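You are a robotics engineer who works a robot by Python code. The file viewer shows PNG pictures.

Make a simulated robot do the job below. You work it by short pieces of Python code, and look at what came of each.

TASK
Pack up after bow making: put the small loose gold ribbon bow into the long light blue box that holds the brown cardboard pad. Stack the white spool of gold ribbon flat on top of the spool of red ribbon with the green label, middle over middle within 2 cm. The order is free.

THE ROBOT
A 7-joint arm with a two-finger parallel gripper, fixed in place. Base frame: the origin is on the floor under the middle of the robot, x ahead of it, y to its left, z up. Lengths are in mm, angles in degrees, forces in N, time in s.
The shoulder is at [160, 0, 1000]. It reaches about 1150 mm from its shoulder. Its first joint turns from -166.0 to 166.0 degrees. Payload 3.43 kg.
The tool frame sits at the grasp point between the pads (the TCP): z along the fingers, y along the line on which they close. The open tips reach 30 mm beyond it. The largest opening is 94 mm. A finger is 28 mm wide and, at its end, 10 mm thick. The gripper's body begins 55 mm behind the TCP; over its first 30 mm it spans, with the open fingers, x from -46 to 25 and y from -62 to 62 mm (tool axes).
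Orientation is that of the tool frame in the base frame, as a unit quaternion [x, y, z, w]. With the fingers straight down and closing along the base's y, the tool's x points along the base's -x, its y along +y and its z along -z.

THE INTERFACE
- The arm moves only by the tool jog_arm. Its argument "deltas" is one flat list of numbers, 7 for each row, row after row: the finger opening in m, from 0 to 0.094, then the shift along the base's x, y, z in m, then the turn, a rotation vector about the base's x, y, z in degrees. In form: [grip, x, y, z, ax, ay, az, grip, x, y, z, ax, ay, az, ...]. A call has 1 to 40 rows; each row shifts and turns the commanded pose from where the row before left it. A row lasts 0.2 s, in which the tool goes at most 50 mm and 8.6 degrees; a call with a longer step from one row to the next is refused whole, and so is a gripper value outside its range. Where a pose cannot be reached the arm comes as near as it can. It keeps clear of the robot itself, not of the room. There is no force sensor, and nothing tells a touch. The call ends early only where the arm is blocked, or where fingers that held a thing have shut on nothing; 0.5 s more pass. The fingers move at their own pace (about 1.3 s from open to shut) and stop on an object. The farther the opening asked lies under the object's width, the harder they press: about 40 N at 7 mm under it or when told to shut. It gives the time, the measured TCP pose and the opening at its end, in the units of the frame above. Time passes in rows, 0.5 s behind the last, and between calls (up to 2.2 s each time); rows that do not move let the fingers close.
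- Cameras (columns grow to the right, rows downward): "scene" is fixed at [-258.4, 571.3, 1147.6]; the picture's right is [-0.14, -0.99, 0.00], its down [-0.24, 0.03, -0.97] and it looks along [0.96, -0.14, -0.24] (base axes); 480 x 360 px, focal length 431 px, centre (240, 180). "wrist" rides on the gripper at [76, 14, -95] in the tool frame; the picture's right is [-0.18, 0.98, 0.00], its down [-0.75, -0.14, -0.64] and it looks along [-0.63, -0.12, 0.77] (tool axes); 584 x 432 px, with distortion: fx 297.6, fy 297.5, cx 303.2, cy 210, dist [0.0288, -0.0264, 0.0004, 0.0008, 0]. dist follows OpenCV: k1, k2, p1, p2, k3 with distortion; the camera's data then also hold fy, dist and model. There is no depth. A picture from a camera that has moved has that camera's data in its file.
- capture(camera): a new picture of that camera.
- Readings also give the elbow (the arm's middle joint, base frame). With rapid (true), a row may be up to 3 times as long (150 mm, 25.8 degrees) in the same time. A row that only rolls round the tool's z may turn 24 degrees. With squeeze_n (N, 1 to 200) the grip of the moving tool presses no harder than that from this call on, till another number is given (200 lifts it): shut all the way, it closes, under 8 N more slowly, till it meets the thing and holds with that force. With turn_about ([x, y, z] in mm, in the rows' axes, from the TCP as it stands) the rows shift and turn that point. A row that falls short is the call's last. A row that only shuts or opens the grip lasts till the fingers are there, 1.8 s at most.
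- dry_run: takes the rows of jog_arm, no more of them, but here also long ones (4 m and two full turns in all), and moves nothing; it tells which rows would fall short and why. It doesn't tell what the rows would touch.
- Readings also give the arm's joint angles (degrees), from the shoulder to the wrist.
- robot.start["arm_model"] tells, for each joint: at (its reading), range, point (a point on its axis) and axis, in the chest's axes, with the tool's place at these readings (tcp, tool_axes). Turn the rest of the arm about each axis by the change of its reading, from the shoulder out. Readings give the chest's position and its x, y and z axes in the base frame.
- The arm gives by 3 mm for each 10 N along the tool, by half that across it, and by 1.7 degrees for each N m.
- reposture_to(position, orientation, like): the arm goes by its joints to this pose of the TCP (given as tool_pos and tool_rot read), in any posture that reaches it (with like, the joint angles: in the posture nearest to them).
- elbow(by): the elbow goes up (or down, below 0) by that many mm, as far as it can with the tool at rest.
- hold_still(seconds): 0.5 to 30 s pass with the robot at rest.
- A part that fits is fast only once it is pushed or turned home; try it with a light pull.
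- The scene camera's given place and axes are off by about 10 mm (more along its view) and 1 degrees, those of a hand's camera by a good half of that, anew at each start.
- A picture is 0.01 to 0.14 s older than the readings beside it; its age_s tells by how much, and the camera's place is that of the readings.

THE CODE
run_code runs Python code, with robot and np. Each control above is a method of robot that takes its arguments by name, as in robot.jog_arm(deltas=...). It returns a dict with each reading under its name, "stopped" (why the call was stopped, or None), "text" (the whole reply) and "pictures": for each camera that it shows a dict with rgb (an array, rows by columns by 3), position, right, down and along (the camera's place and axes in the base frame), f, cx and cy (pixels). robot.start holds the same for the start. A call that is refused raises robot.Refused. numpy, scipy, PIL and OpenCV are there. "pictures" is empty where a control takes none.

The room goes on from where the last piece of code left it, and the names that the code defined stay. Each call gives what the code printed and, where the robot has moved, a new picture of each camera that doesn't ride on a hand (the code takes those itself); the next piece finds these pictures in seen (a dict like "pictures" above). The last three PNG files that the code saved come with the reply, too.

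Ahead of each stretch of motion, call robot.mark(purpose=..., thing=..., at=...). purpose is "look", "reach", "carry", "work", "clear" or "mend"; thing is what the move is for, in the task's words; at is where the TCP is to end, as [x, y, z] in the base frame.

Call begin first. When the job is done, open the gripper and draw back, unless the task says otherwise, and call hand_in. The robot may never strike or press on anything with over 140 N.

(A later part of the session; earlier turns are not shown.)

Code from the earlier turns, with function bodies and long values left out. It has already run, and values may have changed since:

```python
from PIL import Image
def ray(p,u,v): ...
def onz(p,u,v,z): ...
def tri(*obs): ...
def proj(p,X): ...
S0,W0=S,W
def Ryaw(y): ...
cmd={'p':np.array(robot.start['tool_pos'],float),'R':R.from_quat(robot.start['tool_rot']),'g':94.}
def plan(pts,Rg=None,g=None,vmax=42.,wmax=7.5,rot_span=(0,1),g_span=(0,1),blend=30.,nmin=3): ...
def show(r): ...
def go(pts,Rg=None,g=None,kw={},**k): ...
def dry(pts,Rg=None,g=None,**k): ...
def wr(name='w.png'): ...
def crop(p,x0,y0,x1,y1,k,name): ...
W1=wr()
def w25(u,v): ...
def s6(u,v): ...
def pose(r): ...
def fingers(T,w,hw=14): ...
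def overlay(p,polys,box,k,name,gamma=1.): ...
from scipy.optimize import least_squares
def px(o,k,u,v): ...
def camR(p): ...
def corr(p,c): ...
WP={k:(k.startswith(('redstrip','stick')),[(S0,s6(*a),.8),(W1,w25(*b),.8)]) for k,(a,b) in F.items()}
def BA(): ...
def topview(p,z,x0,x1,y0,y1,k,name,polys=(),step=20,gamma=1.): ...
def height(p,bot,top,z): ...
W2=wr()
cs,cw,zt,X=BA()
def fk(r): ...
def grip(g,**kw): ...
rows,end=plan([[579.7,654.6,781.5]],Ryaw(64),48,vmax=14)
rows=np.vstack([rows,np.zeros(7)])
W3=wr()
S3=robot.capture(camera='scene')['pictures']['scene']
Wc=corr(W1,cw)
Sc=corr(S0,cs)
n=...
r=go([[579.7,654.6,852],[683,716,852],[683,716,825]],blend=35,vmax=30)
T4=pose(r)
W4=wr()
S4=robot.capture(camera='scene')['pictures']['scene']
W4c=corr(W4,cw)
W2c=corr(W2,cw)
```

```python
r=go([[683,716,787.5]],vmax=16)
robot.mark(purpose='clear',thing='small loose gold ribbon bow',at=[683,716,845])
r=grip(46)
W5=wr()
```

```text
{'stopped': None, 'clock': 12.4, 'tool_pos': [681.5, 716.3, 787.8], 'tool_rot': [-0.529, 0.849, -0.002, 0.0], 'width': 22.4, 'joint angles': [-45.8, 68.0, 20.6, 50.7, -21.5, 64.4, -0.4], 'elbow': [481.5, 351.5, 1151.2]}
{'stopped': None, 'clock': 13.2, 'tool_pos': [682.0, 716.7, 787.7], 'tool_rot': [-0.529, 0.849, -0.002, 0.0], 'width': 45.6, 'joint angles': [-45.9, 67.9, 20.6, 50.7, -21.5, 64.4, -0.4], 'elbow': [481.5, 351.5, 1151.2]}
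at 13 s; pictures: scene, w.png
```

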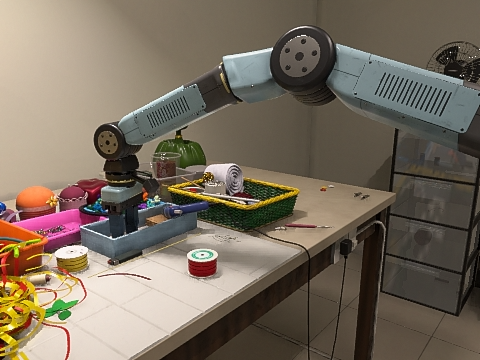

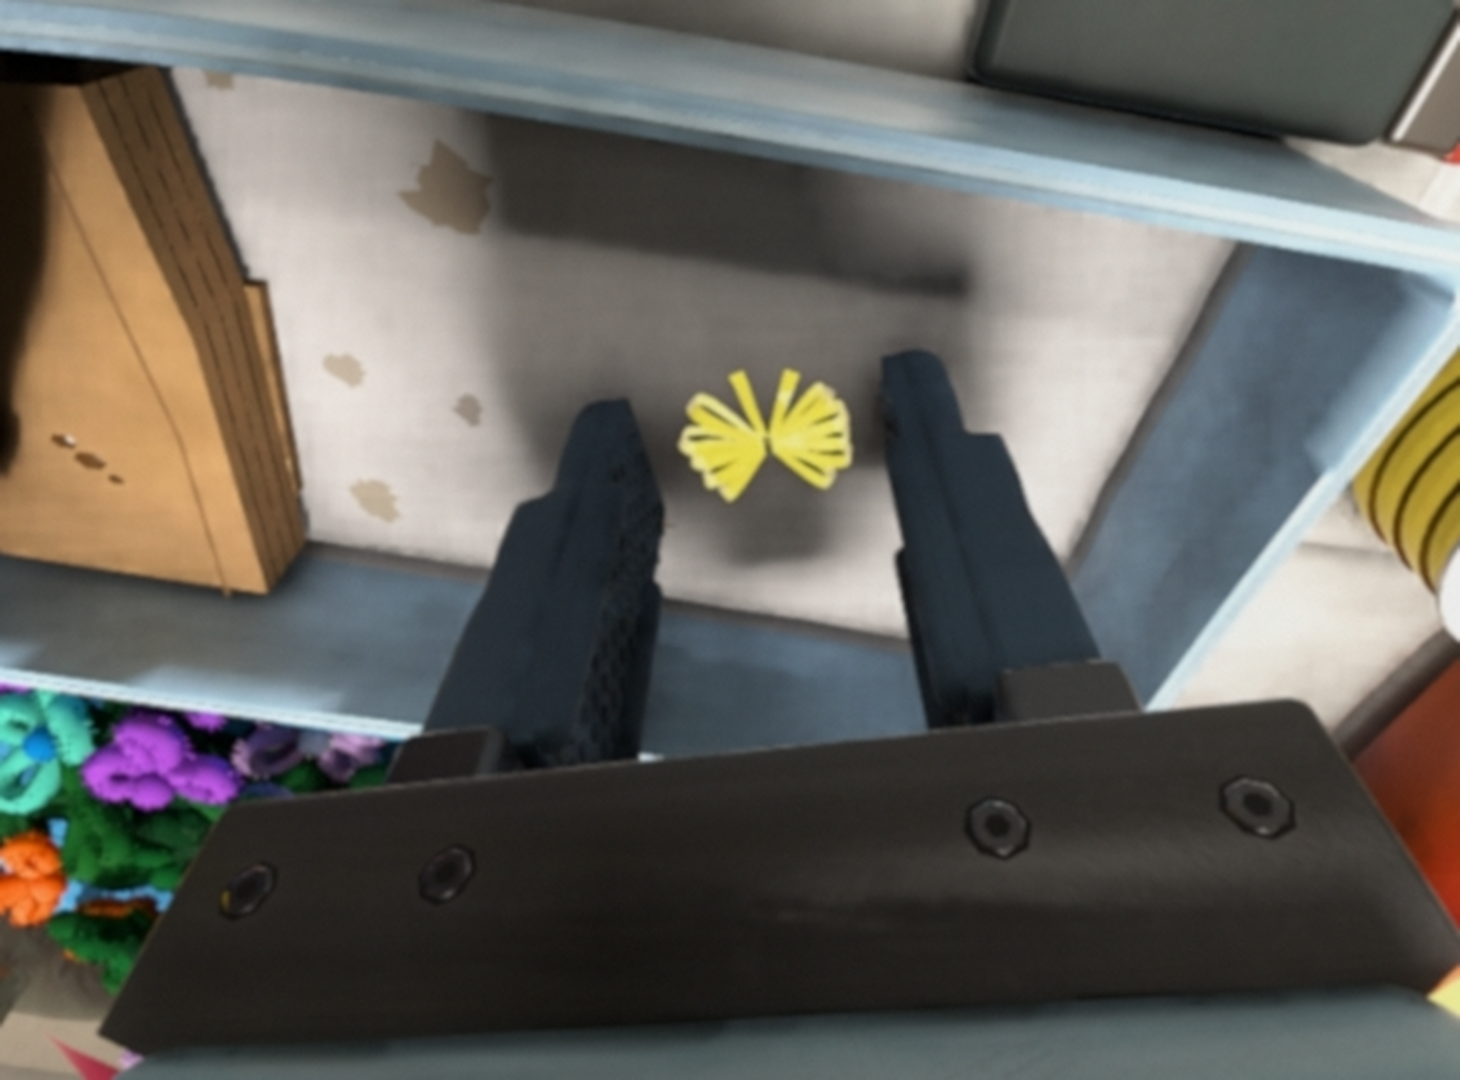

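```python
pts=[[683,716,862],[564,806,862],[564,806,830]]
k=dict(blend=35,vmax=32,rot_span=(.12,.92),g_span=(.3,1))
dry(pts,Ryaw(118),82,**k)
robot.mark(purpose='reach',thing='white spool of gold ribbon',at=[563,806,788])
r=go(pts,Ryaw(118),82,**k)
T6=pose(r);W6=wr();W6c=corr(W6,cw)
print(W6['position']-T6[1].apply([77,14,-93.3]),fk(r))
topview(W6c,785,480,650,730,890,6,'t1.png',fingers(T6,r['width']+2,13),step=10)
```

```text
13 every row is in reach
{'stopped': None, 'clock': 16.1, 'tool_pos': [563.0, 807.8, 830.7], 'tool_rot': [0.857, -0.515, 0.001, 0.001], 'width': 81.3, 'joint angles': [-53.0, 69.4, 30.8, 44.4, -30.4, 72.0, -42.8], 'elbow': [428.4, 397.7, 1137.1]}
[562.28 808.71 832.28] [561.32 807.17 833.14]
at 16 s; pictures: scene, w.png, t1.png
```

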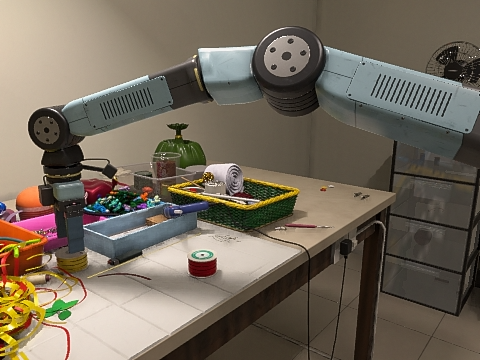

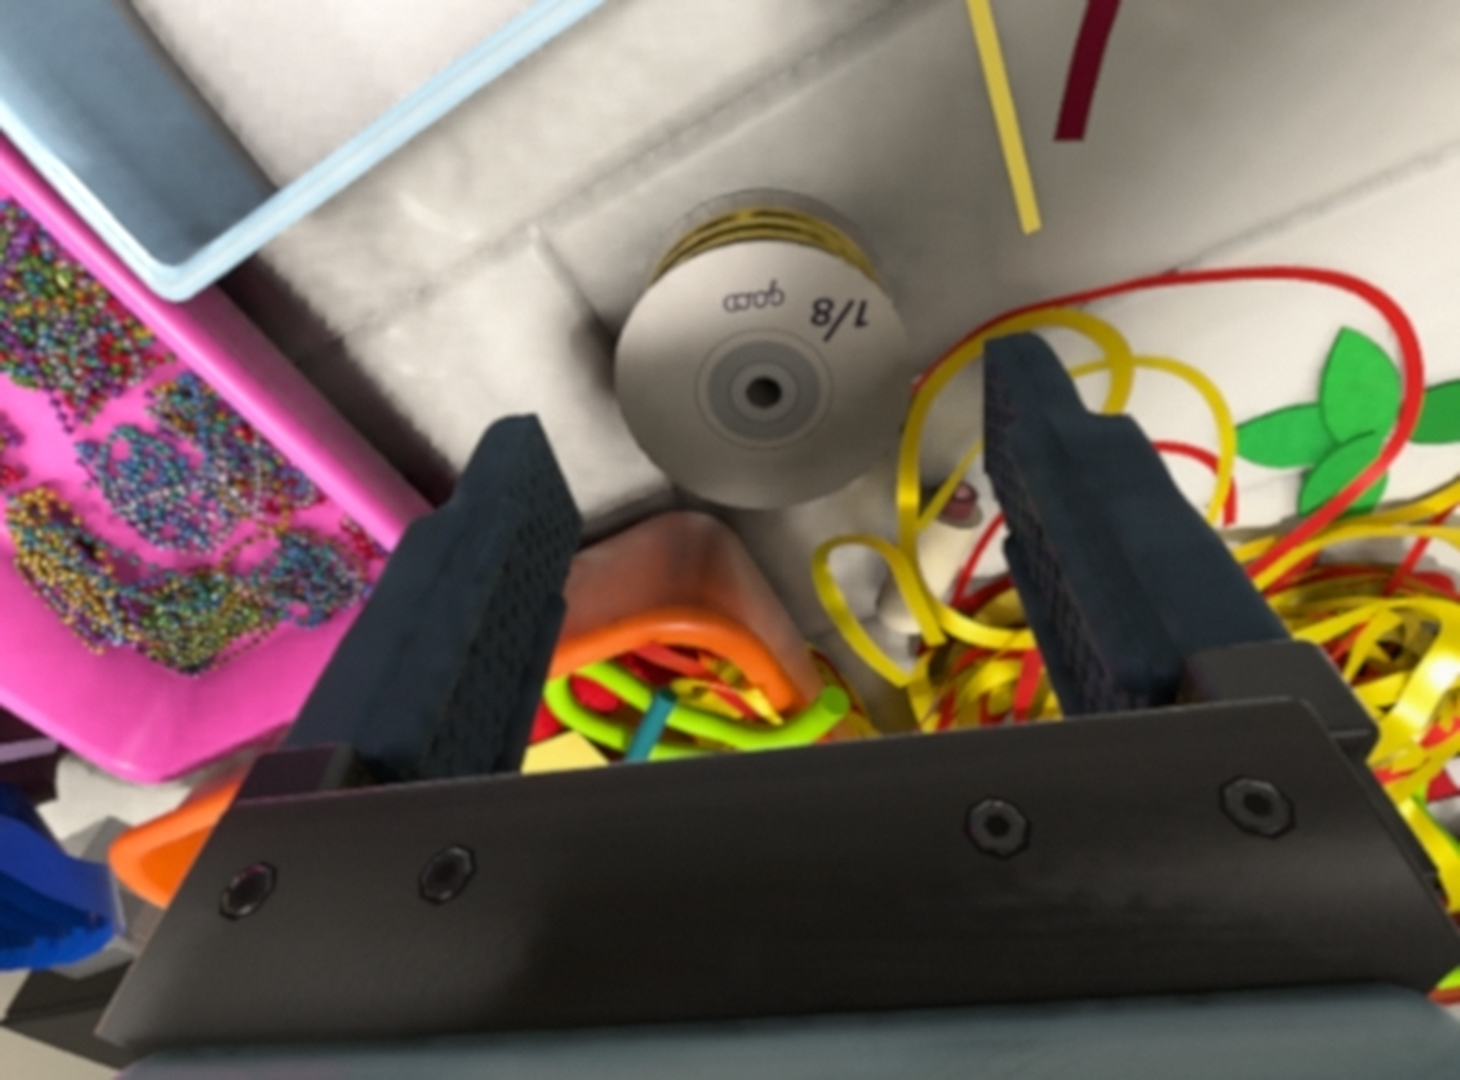

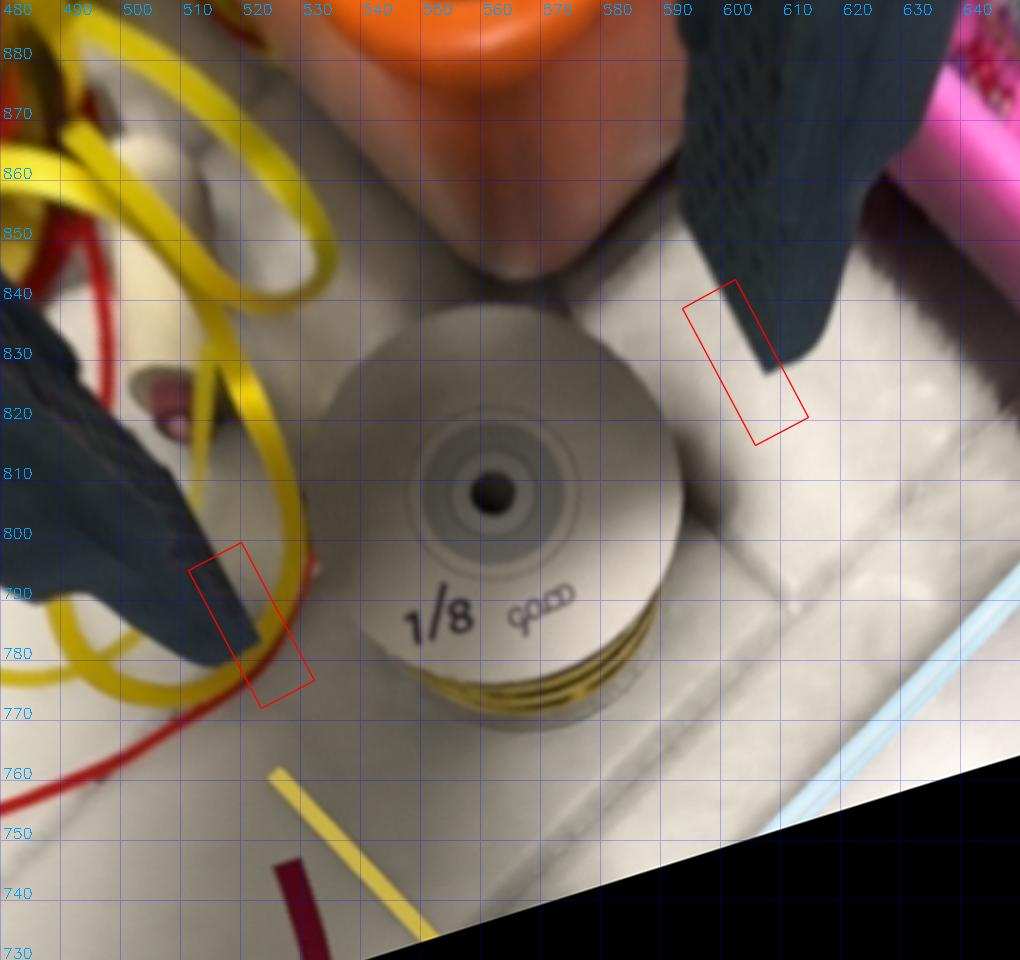

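```python
for n,uv in {'goldhole':(763,392),'redstripA':(1068,139),'stickA':(1032,233),'threadtip':(961,493)}.items(): WP[n][1].append((W6,w25(*uv),1.5))
cs,cw,zt,X=BA()
W6c=corr(W6,cw);Wc=corr(W1,cw);Sc=corr(S0,cs)
topview(W6c,756,480,650,730,890,6,'t1.png',fingers(T6,r['width']+2,13),step=10)
for z in (783,787,791):
    P=np.array([onz(Wc,*w25(*q),z)[:2] for q in ((503,5),(540,48),(575,69),(612,75),(655,66),(690,40),(710,5))])
    f=least_squares(lambda x:np.linalg.norm(P-x[:2],axis=1)-x[2],[515,545,30])
    print(z,f.x,onz(Sc,*s6(1095,508),z),np.linalg.norm(onz(Sc,*s6(1001,510),z)-onz(Sc,*s6(1190,510),z))/2)
```

```text
scene [  2.4    9.54 -21.45  -0.38  -0.95  -0.75] wrist [-0.02 -2.36 -0.78 -0.02 -0.01 -0.47] [0.48 0.5  0.86 0.15 0.17 0.2 ] 
misc [ 13.36   1.21  24.03 -63.91  39.79  21.84 750.89] [0.37 0.37 0.78 0.59 0.6  0.47 1.11] rms 0.5341457465068378 max 1.8060699026373943
bow [580.1  655.26 753.75] [1.01 1.02 2.24]
goldhole [562.06 807.22 784.69] [0.69 1.16 1.61]
redstripA [513.73 748.88 750.9 ] [0.53 0.63 1.12]
redstripB [490.72 645.53 750.79] [0.53 0.56 1.2 ]
stickA [511.1  767.56 750.86] [0.58 0.76 1.13]
stickB [724.08 542.25 750.77] [1.83 1.06 1.28]
threadtip [496.6  833.97 760.46] [0.78 1.08 1.29]
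mat [595.07 317.43 751.15] [1.45 1.58 1.32]
bit [739.56 339.48 749.75] [3.29 2.08 2.91]
hook [755.89 320.7  752.05] [3.06 2.06 3.01]
tailL [577.51 640.45 752.1 ] [ 3.2   3.15 10.28]
tailR [568.21 646.88 750.98] [2.14 2.77 8.14]
loopL [591.75 658.09 763.54] [2.91 3.01 6.96]
loopR [573.57 668.03 761.57] [1.76 2.7  5.59]
783 [516.61 544.96  30.77] [523.61 545.44 783.  ] 31.533389562625864
787 [516.16 545.49  30.25] [514.68 545.74 787.  ] 31.183539768137255
791 [515.71 546.02  29.73] [505.74 546.03 791.  ] 30.833689973648642
at 16 s; pictures: t1.png
```

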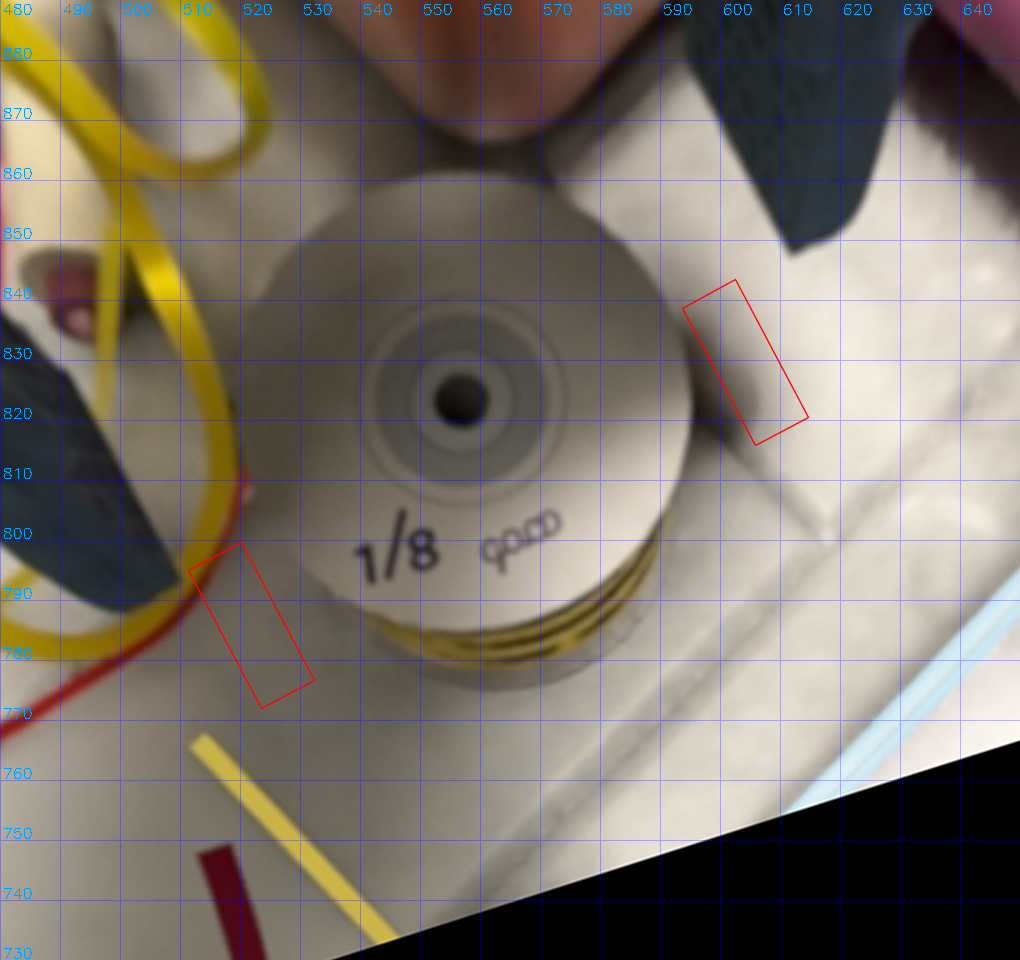

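```python
rows,end=plan([[563.7,805.7,788]],Ryaw(123),82,vmax=16)
rows=np.vstack([rows,np.zeros(7)])
r=robot.jog_arm(deltas=[float(x) for x in rows.ravel()],squeeze_n=18)
cmd['p'],cmd['R'],cmd['g']=end[0],end[1],0.
show(r)
T7=pose(r);W7=wr();W7c=corr(W7,cw)
print(W7['position']-T7[1].apply([77,14,-93.3]),fk(r))
S7=robot.capture(camera='scene')['pictures']['scene']
crop(S7,20,215,130,300,12,'o2.png')
```

```text
{'stopped': None, 'clock': 18.7, 'tool_pos': [564.1, 807.7, 787.9], 'tool_rot': [0.879, -0.478, 0.0, 0.0], 'width': 61.4, 'joint angles': [-52.8, 72.0, 30.8, 45.0, -31.5, 69.0, -47.4], 'elbow': [438.2, 398.9, 1116.9]}
[563.4  806.34 789.7 ] [561.9  806.43 789.01]
at 19 s; pictures: scene, w.png, o2.png
```

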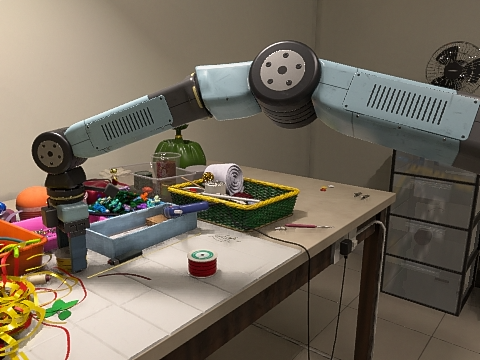

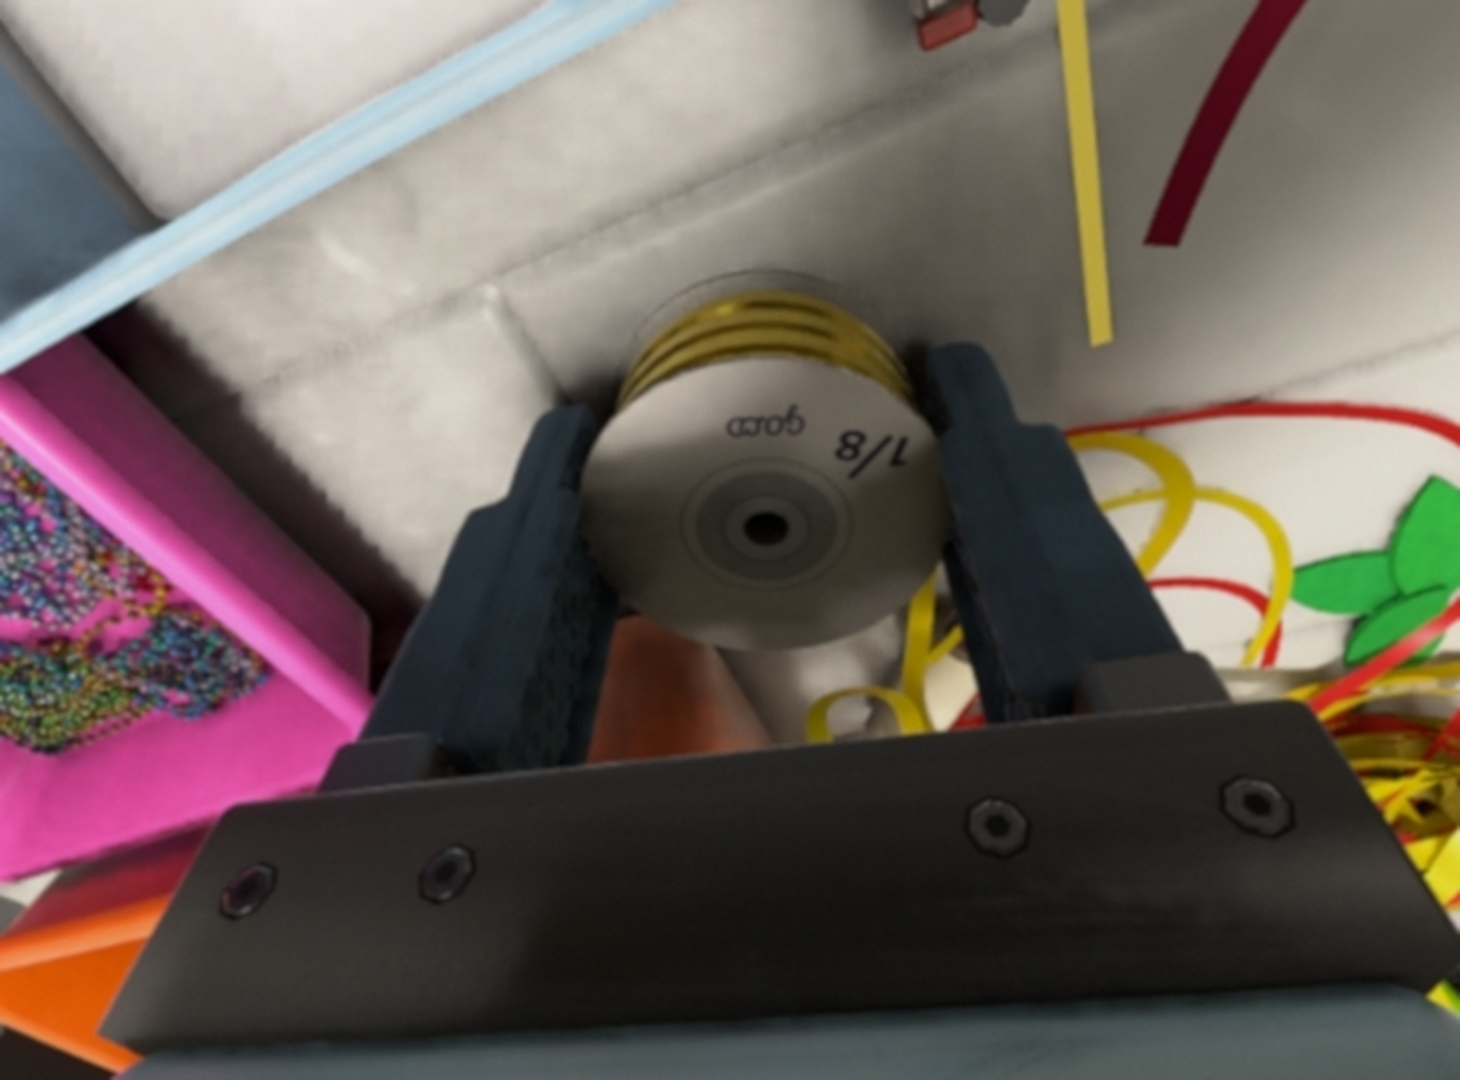

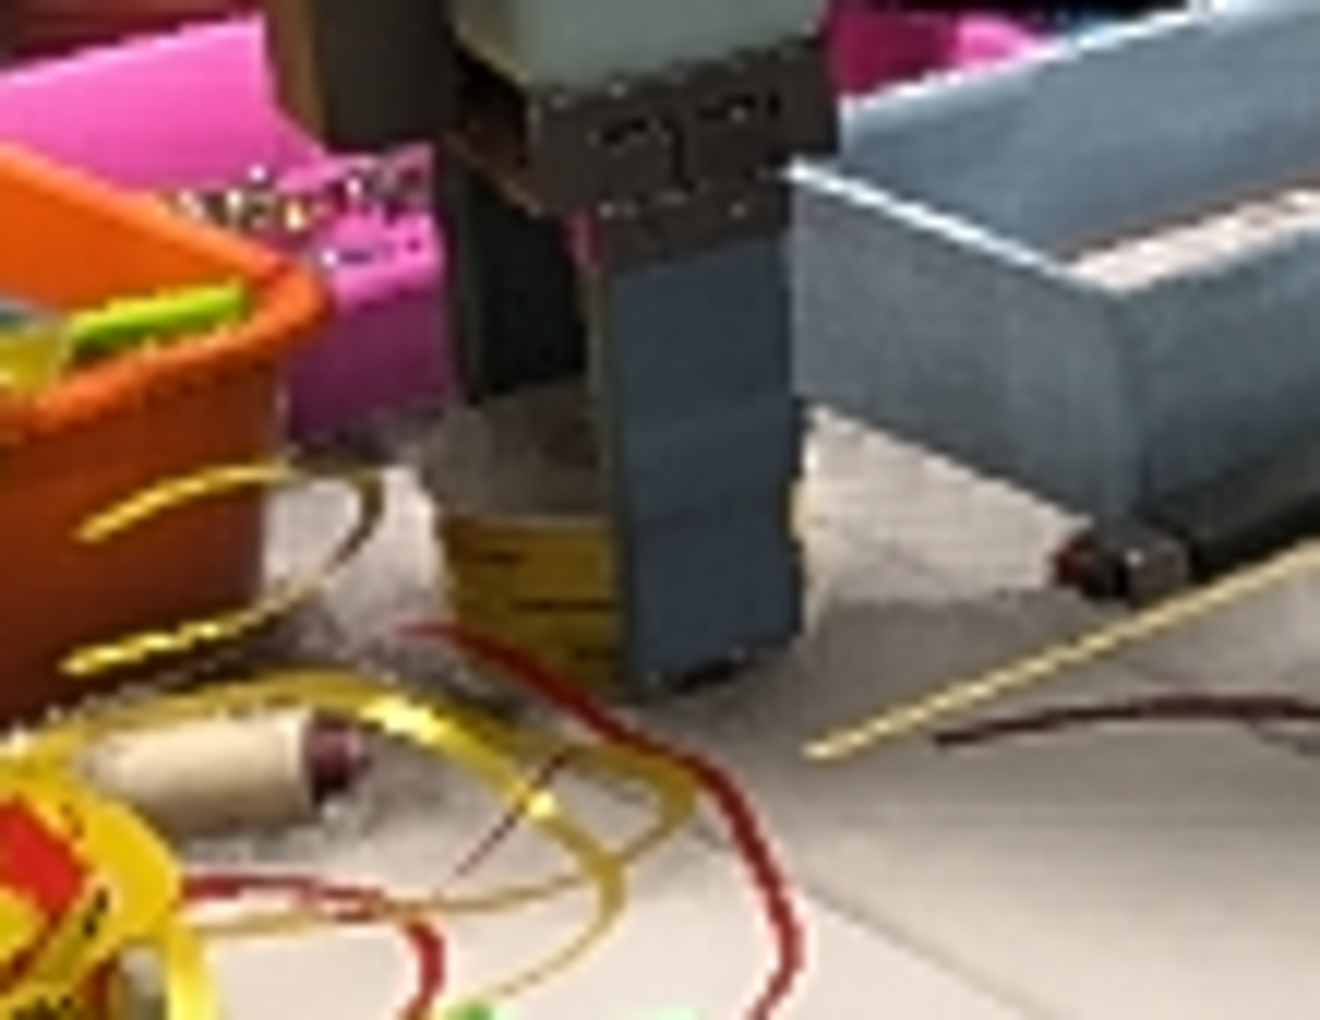

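```python
robot.mark(purpose='carry',thing='white spool of gold ribbon',at=[516,545,824])
r=go([[563.7,805.7,866],[517.5,545.5,866],[517.5,545.5,840]],blend=35,vmax=36)
T8=pose(r);W8=wr();W8c=corr(W8,cw)
print(W8['position']-T8[1].apply([77,14,-93.3]),fk(r))
S8=robot.capture(camera='scene')['pictures']['scene']
def circ(c,rad): 
    t=np.linspace(0,2*np.pi,48,endpoint=False);return np.c_[c[0]+rad*np.cos(t),c[1]+rad*np.sin(t),np.full(48,c[2])]
crop(S8,160,205,245,290,12,'o2.png')
overlay(W8c,[circ([516,545.5,786.3],30.5),circ([516,545.5,751],30.5)],(200,50,410,270),5,'o1.png',.7)
```

```text
{'stopped': None, 'clock': 21.6, 'tool_pos': [515.5, 546.7, 839.8], 'tool_rot': [0.879, -0.478, -0.001, 0.001], 'width': 61.4, 'joint angles': [-33.6, 42.7, 32.4, 103.0, -31.7, 43.8, -40.3], 'elbow': [451.4, 221.5, 1339.9]}
[515.85 546.77 839.92] [513.87 546.52 841.82]
at 22 s; pictures: scene, w.png, o2.png, o1.png
```

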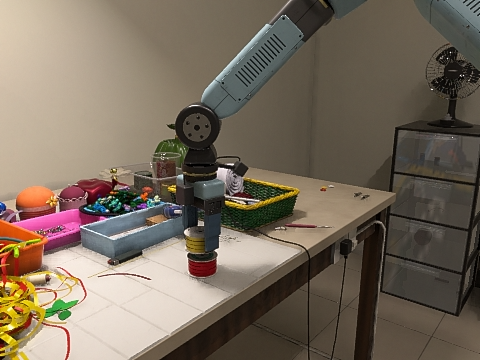

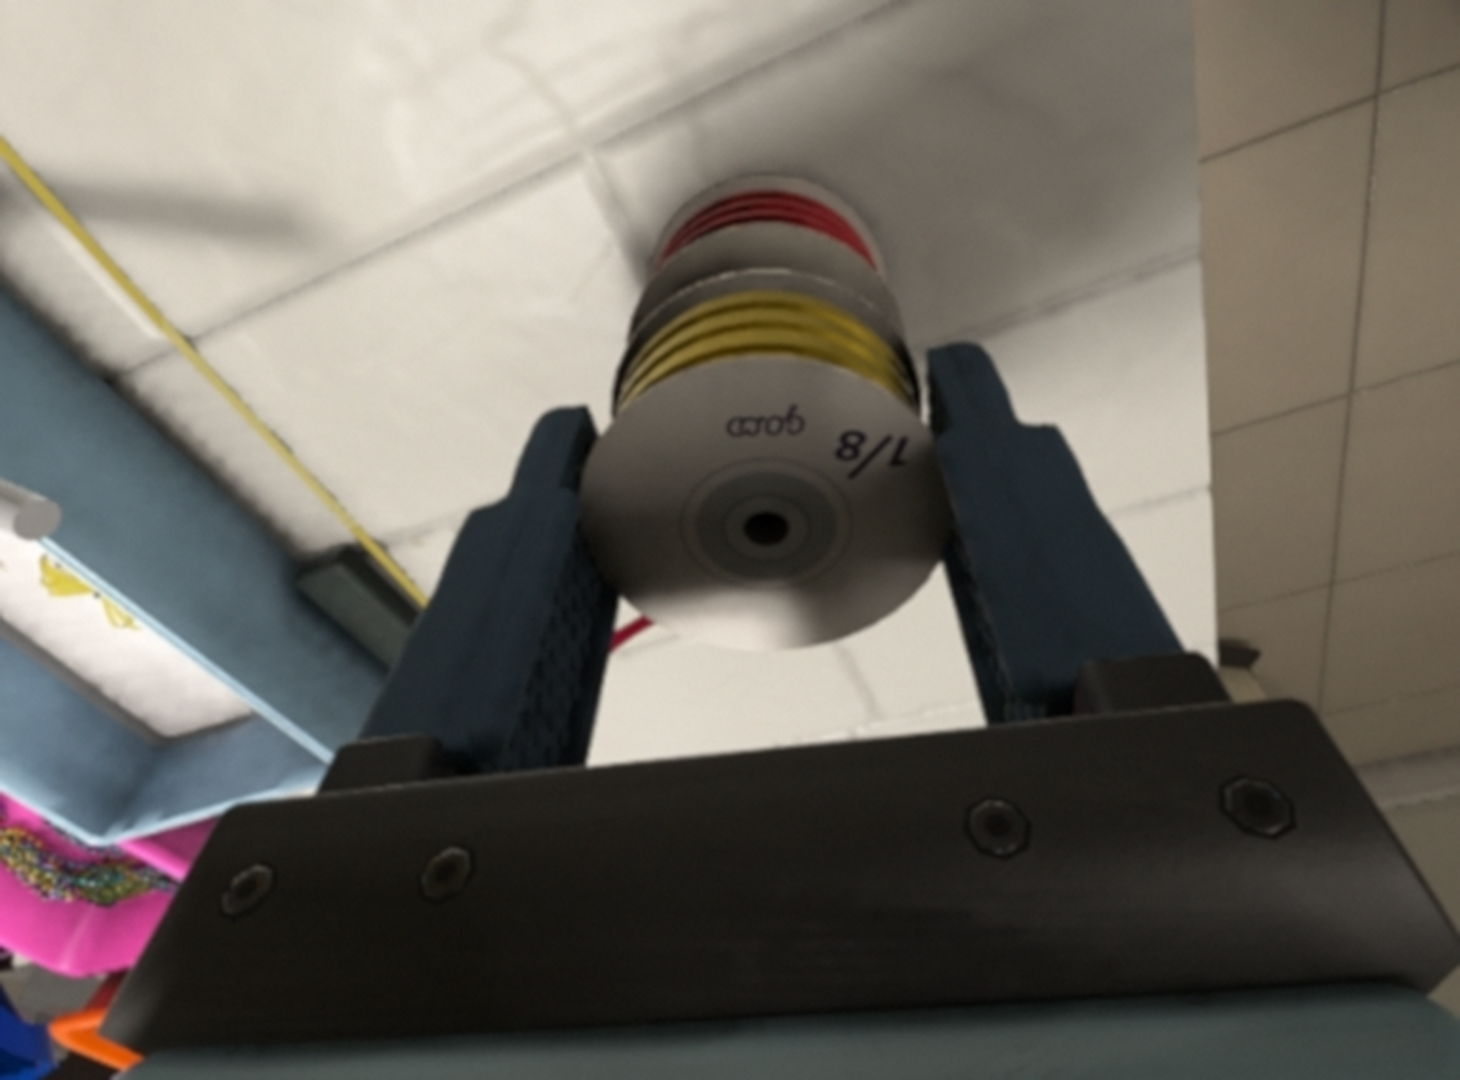

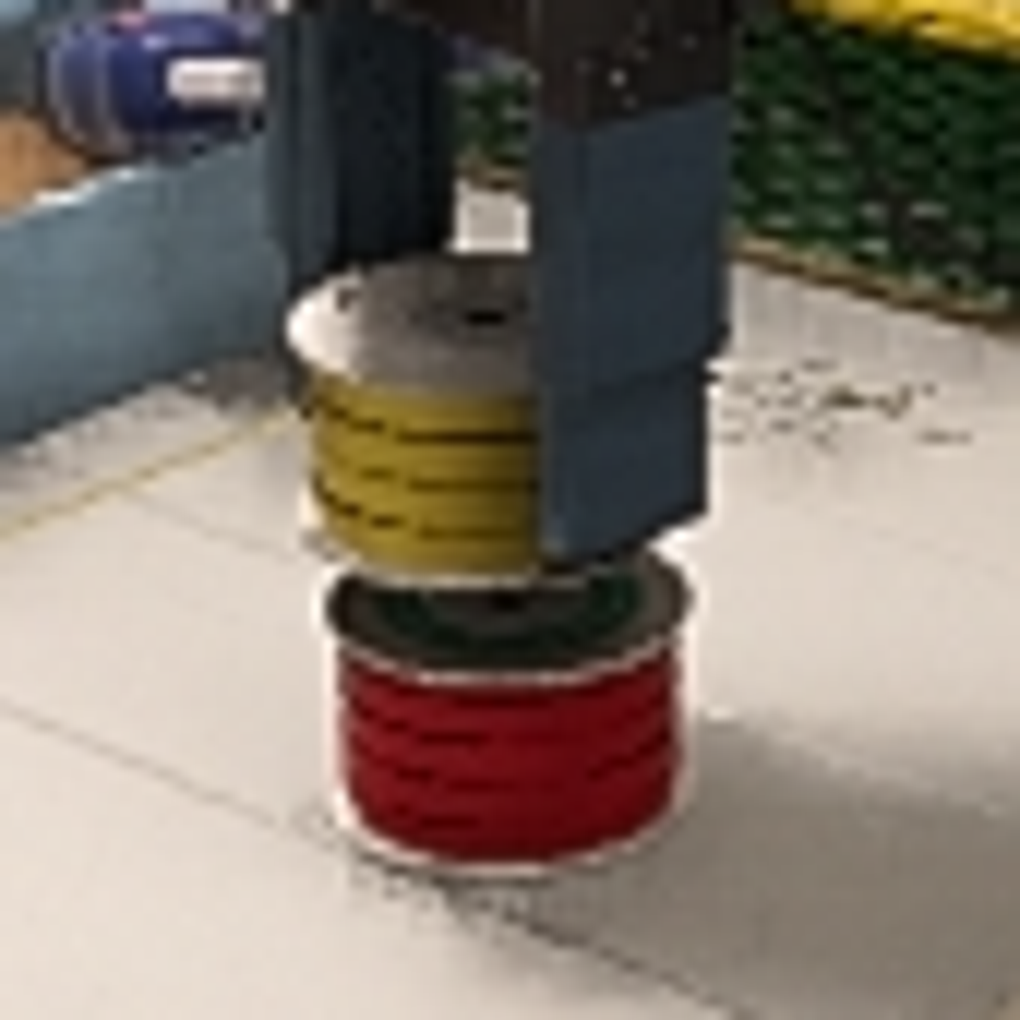

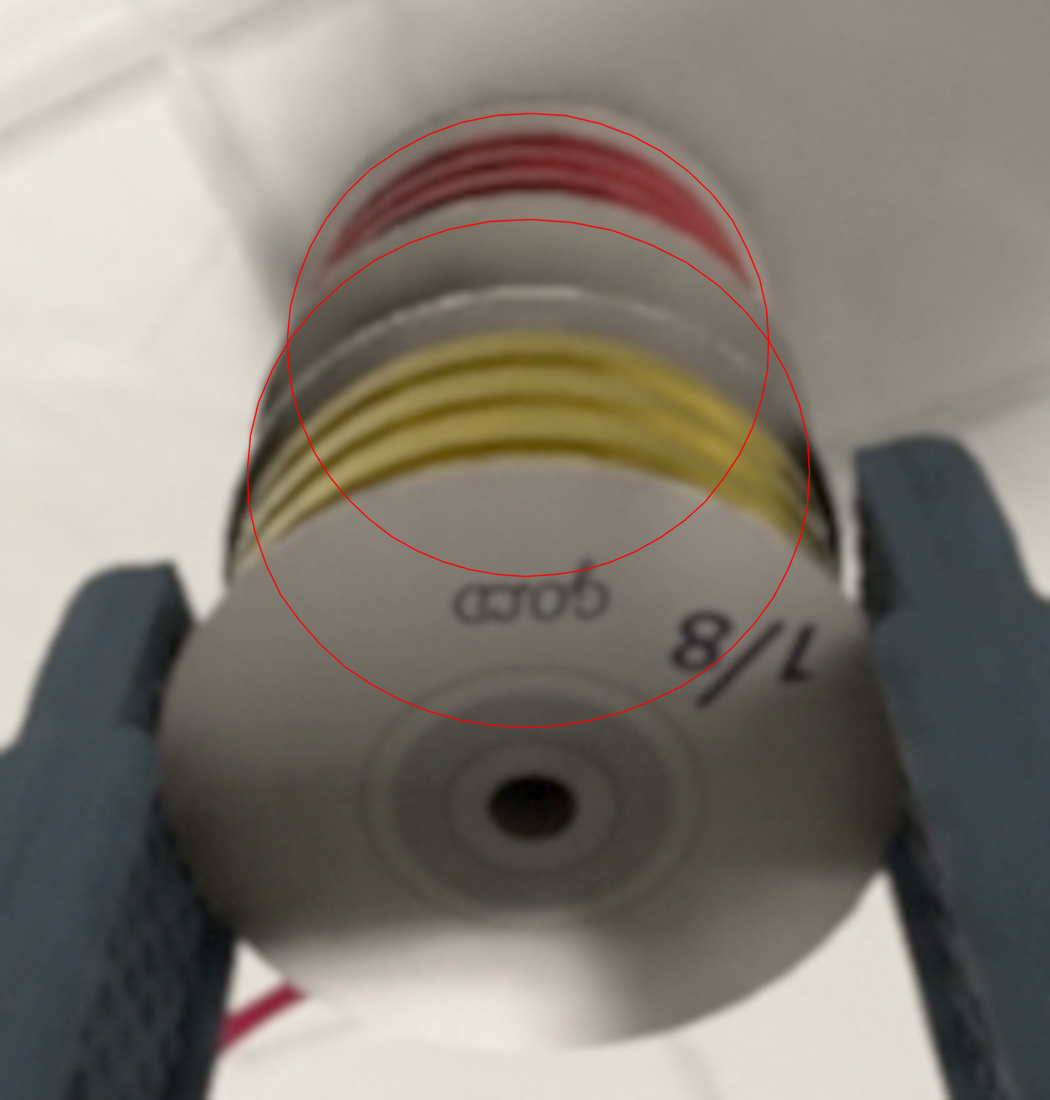

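```python
S8c=corr(S8,cs)
gh=tri((S8c,*px((160,205),12,484,317)),(W8c,*w25(766,528)));print('gold hole',gh)
o,d=ray(S8c,*px((160,205),12,507,601));rh=o+d*(517-o[0])/d[0];print('red hole',rh,'gap',gh[0][2]-33.8-rh[2])
r=go([[519.2,542.8,823]],vmax=7)
T9=pose(r);W9=wr()
S9=robot.capture(camera='scene')['pictures']['scene']
crop(S9,160,205,245,290,12,'o2.png')
```

```text
gold hole (array([515. , 548.5, 835.6]), [1.1, 1.1])
red hole [517.   546.25 785.18] gap 16.620274569165417
{'stopped': None, 'clock': 22.8, 'tool_pos': [517.4, 544.8, 825.4], 'tool_rot': [0.879, -0.478, 0.0, 0.002], 'width': 61.4, 'joint angles': [-33.9, 43.8, 31.5, 103.4, -32.6, 42.2, -39.8], 'elbow': [454.4, 223.8, 1332.9]}
at 23 s; pictures: scene, w.png, o2.png
```

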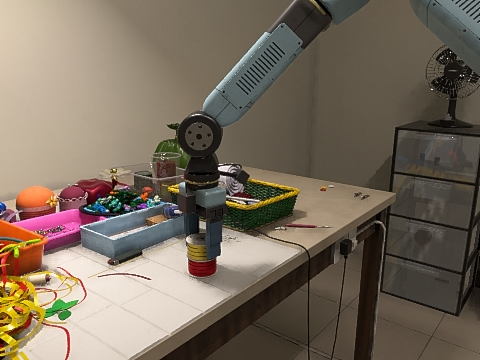

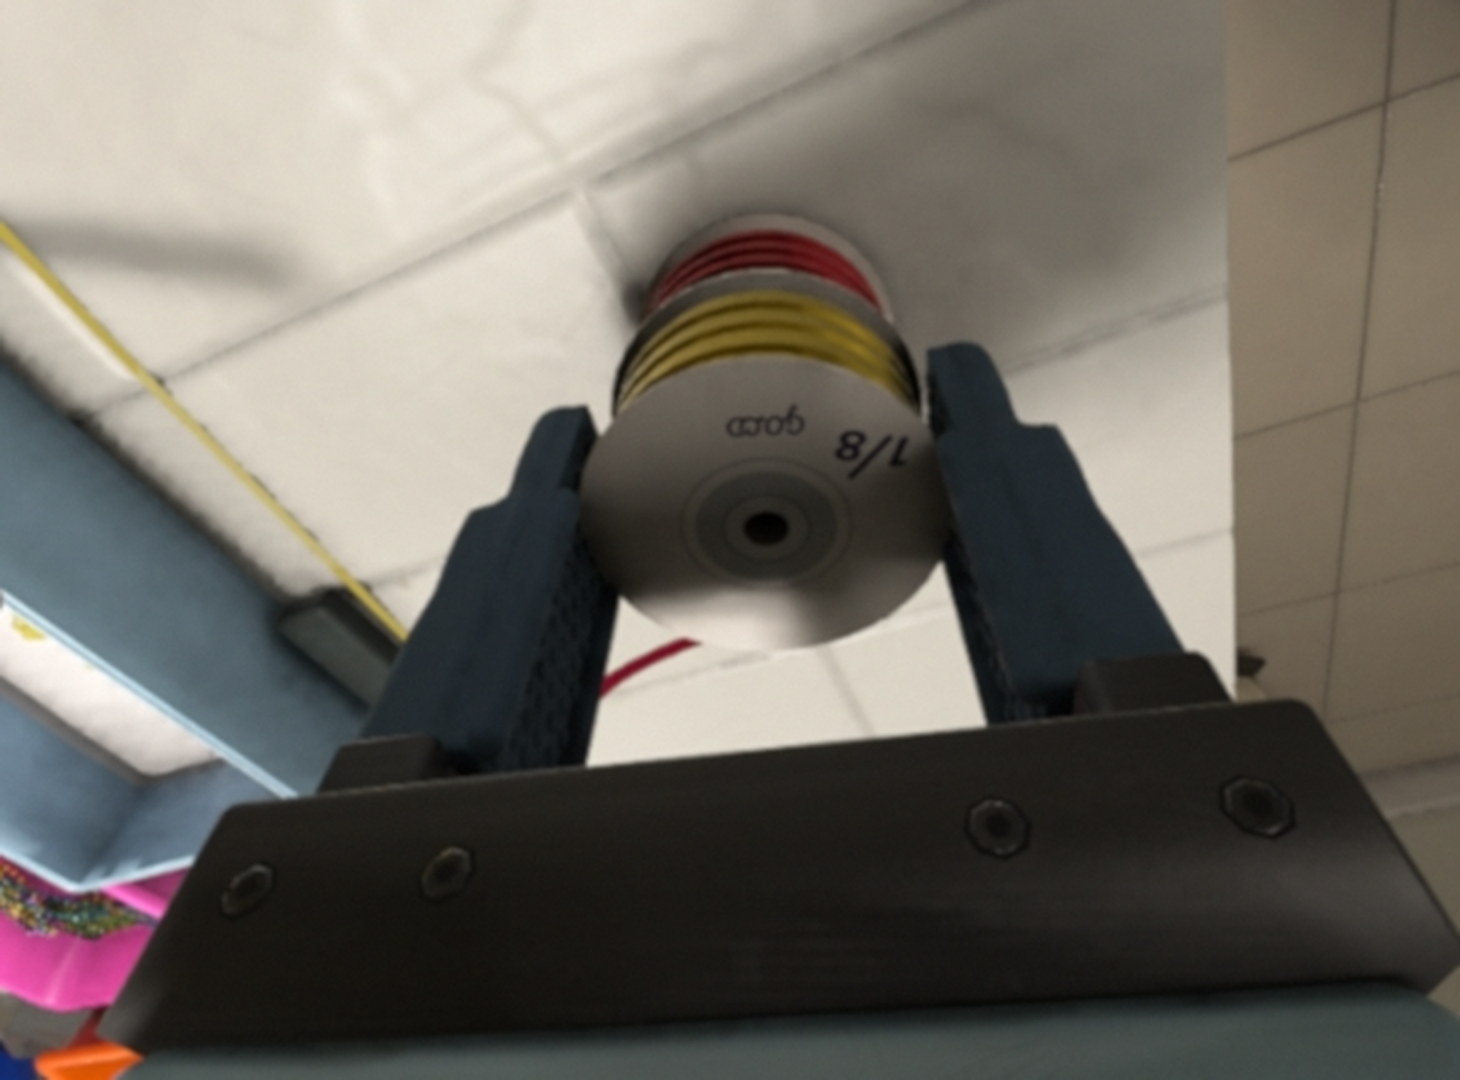

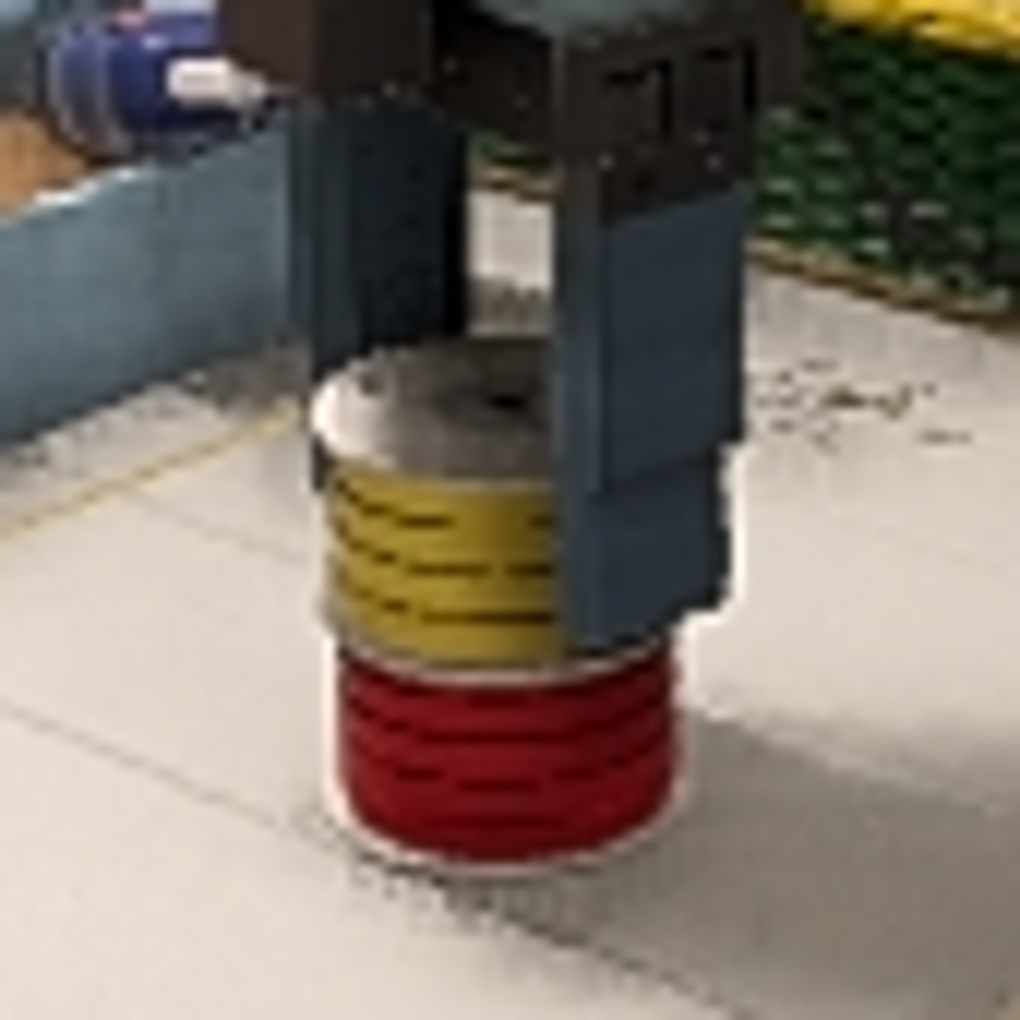

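```python
robot.mark(purpose='clear',thing='white spool of gold ribbon',at=[519,543,960])
cmd['g']=90.
rows,end=plan([[519.2,542.8,960]],vmax=35)
rows=np.vstack([[.09,0,0,0,0,0,0],rows])
r=robot.jog_arm(deltas=[float(x) for x in rows.ravel()]);cmd['p']=end[0];show(r)
W10=wr();S10=robot.capture(camera='scene')['pictures']['scene']
a=np.vstack([S0['rgb'][160:340,0:320],S10['rgb'][160:340,0:320]])
Image.fromarray(a).resize((1280,1440),Image.LANCZOS).save('cmp.png')
crop(S10,160,205,245,290,12,'o2.png')
```

```text
{'stopped': None, 'clock': 25.3, 'tool_pos': [518.8, 543.0, 960.6], 'tool_rot': [0.878, -0.478, -0.001, 0.001], 'width': 90.6, 'joint angles': [-28.8, 34.7, 38.9, 99.9, -25.9, 54.8, -44.9], 'elbow': [417.8, 174.1, 1391.0]}
at 25 s; pictures: scene, w.png, cmp.png, o2.png
```

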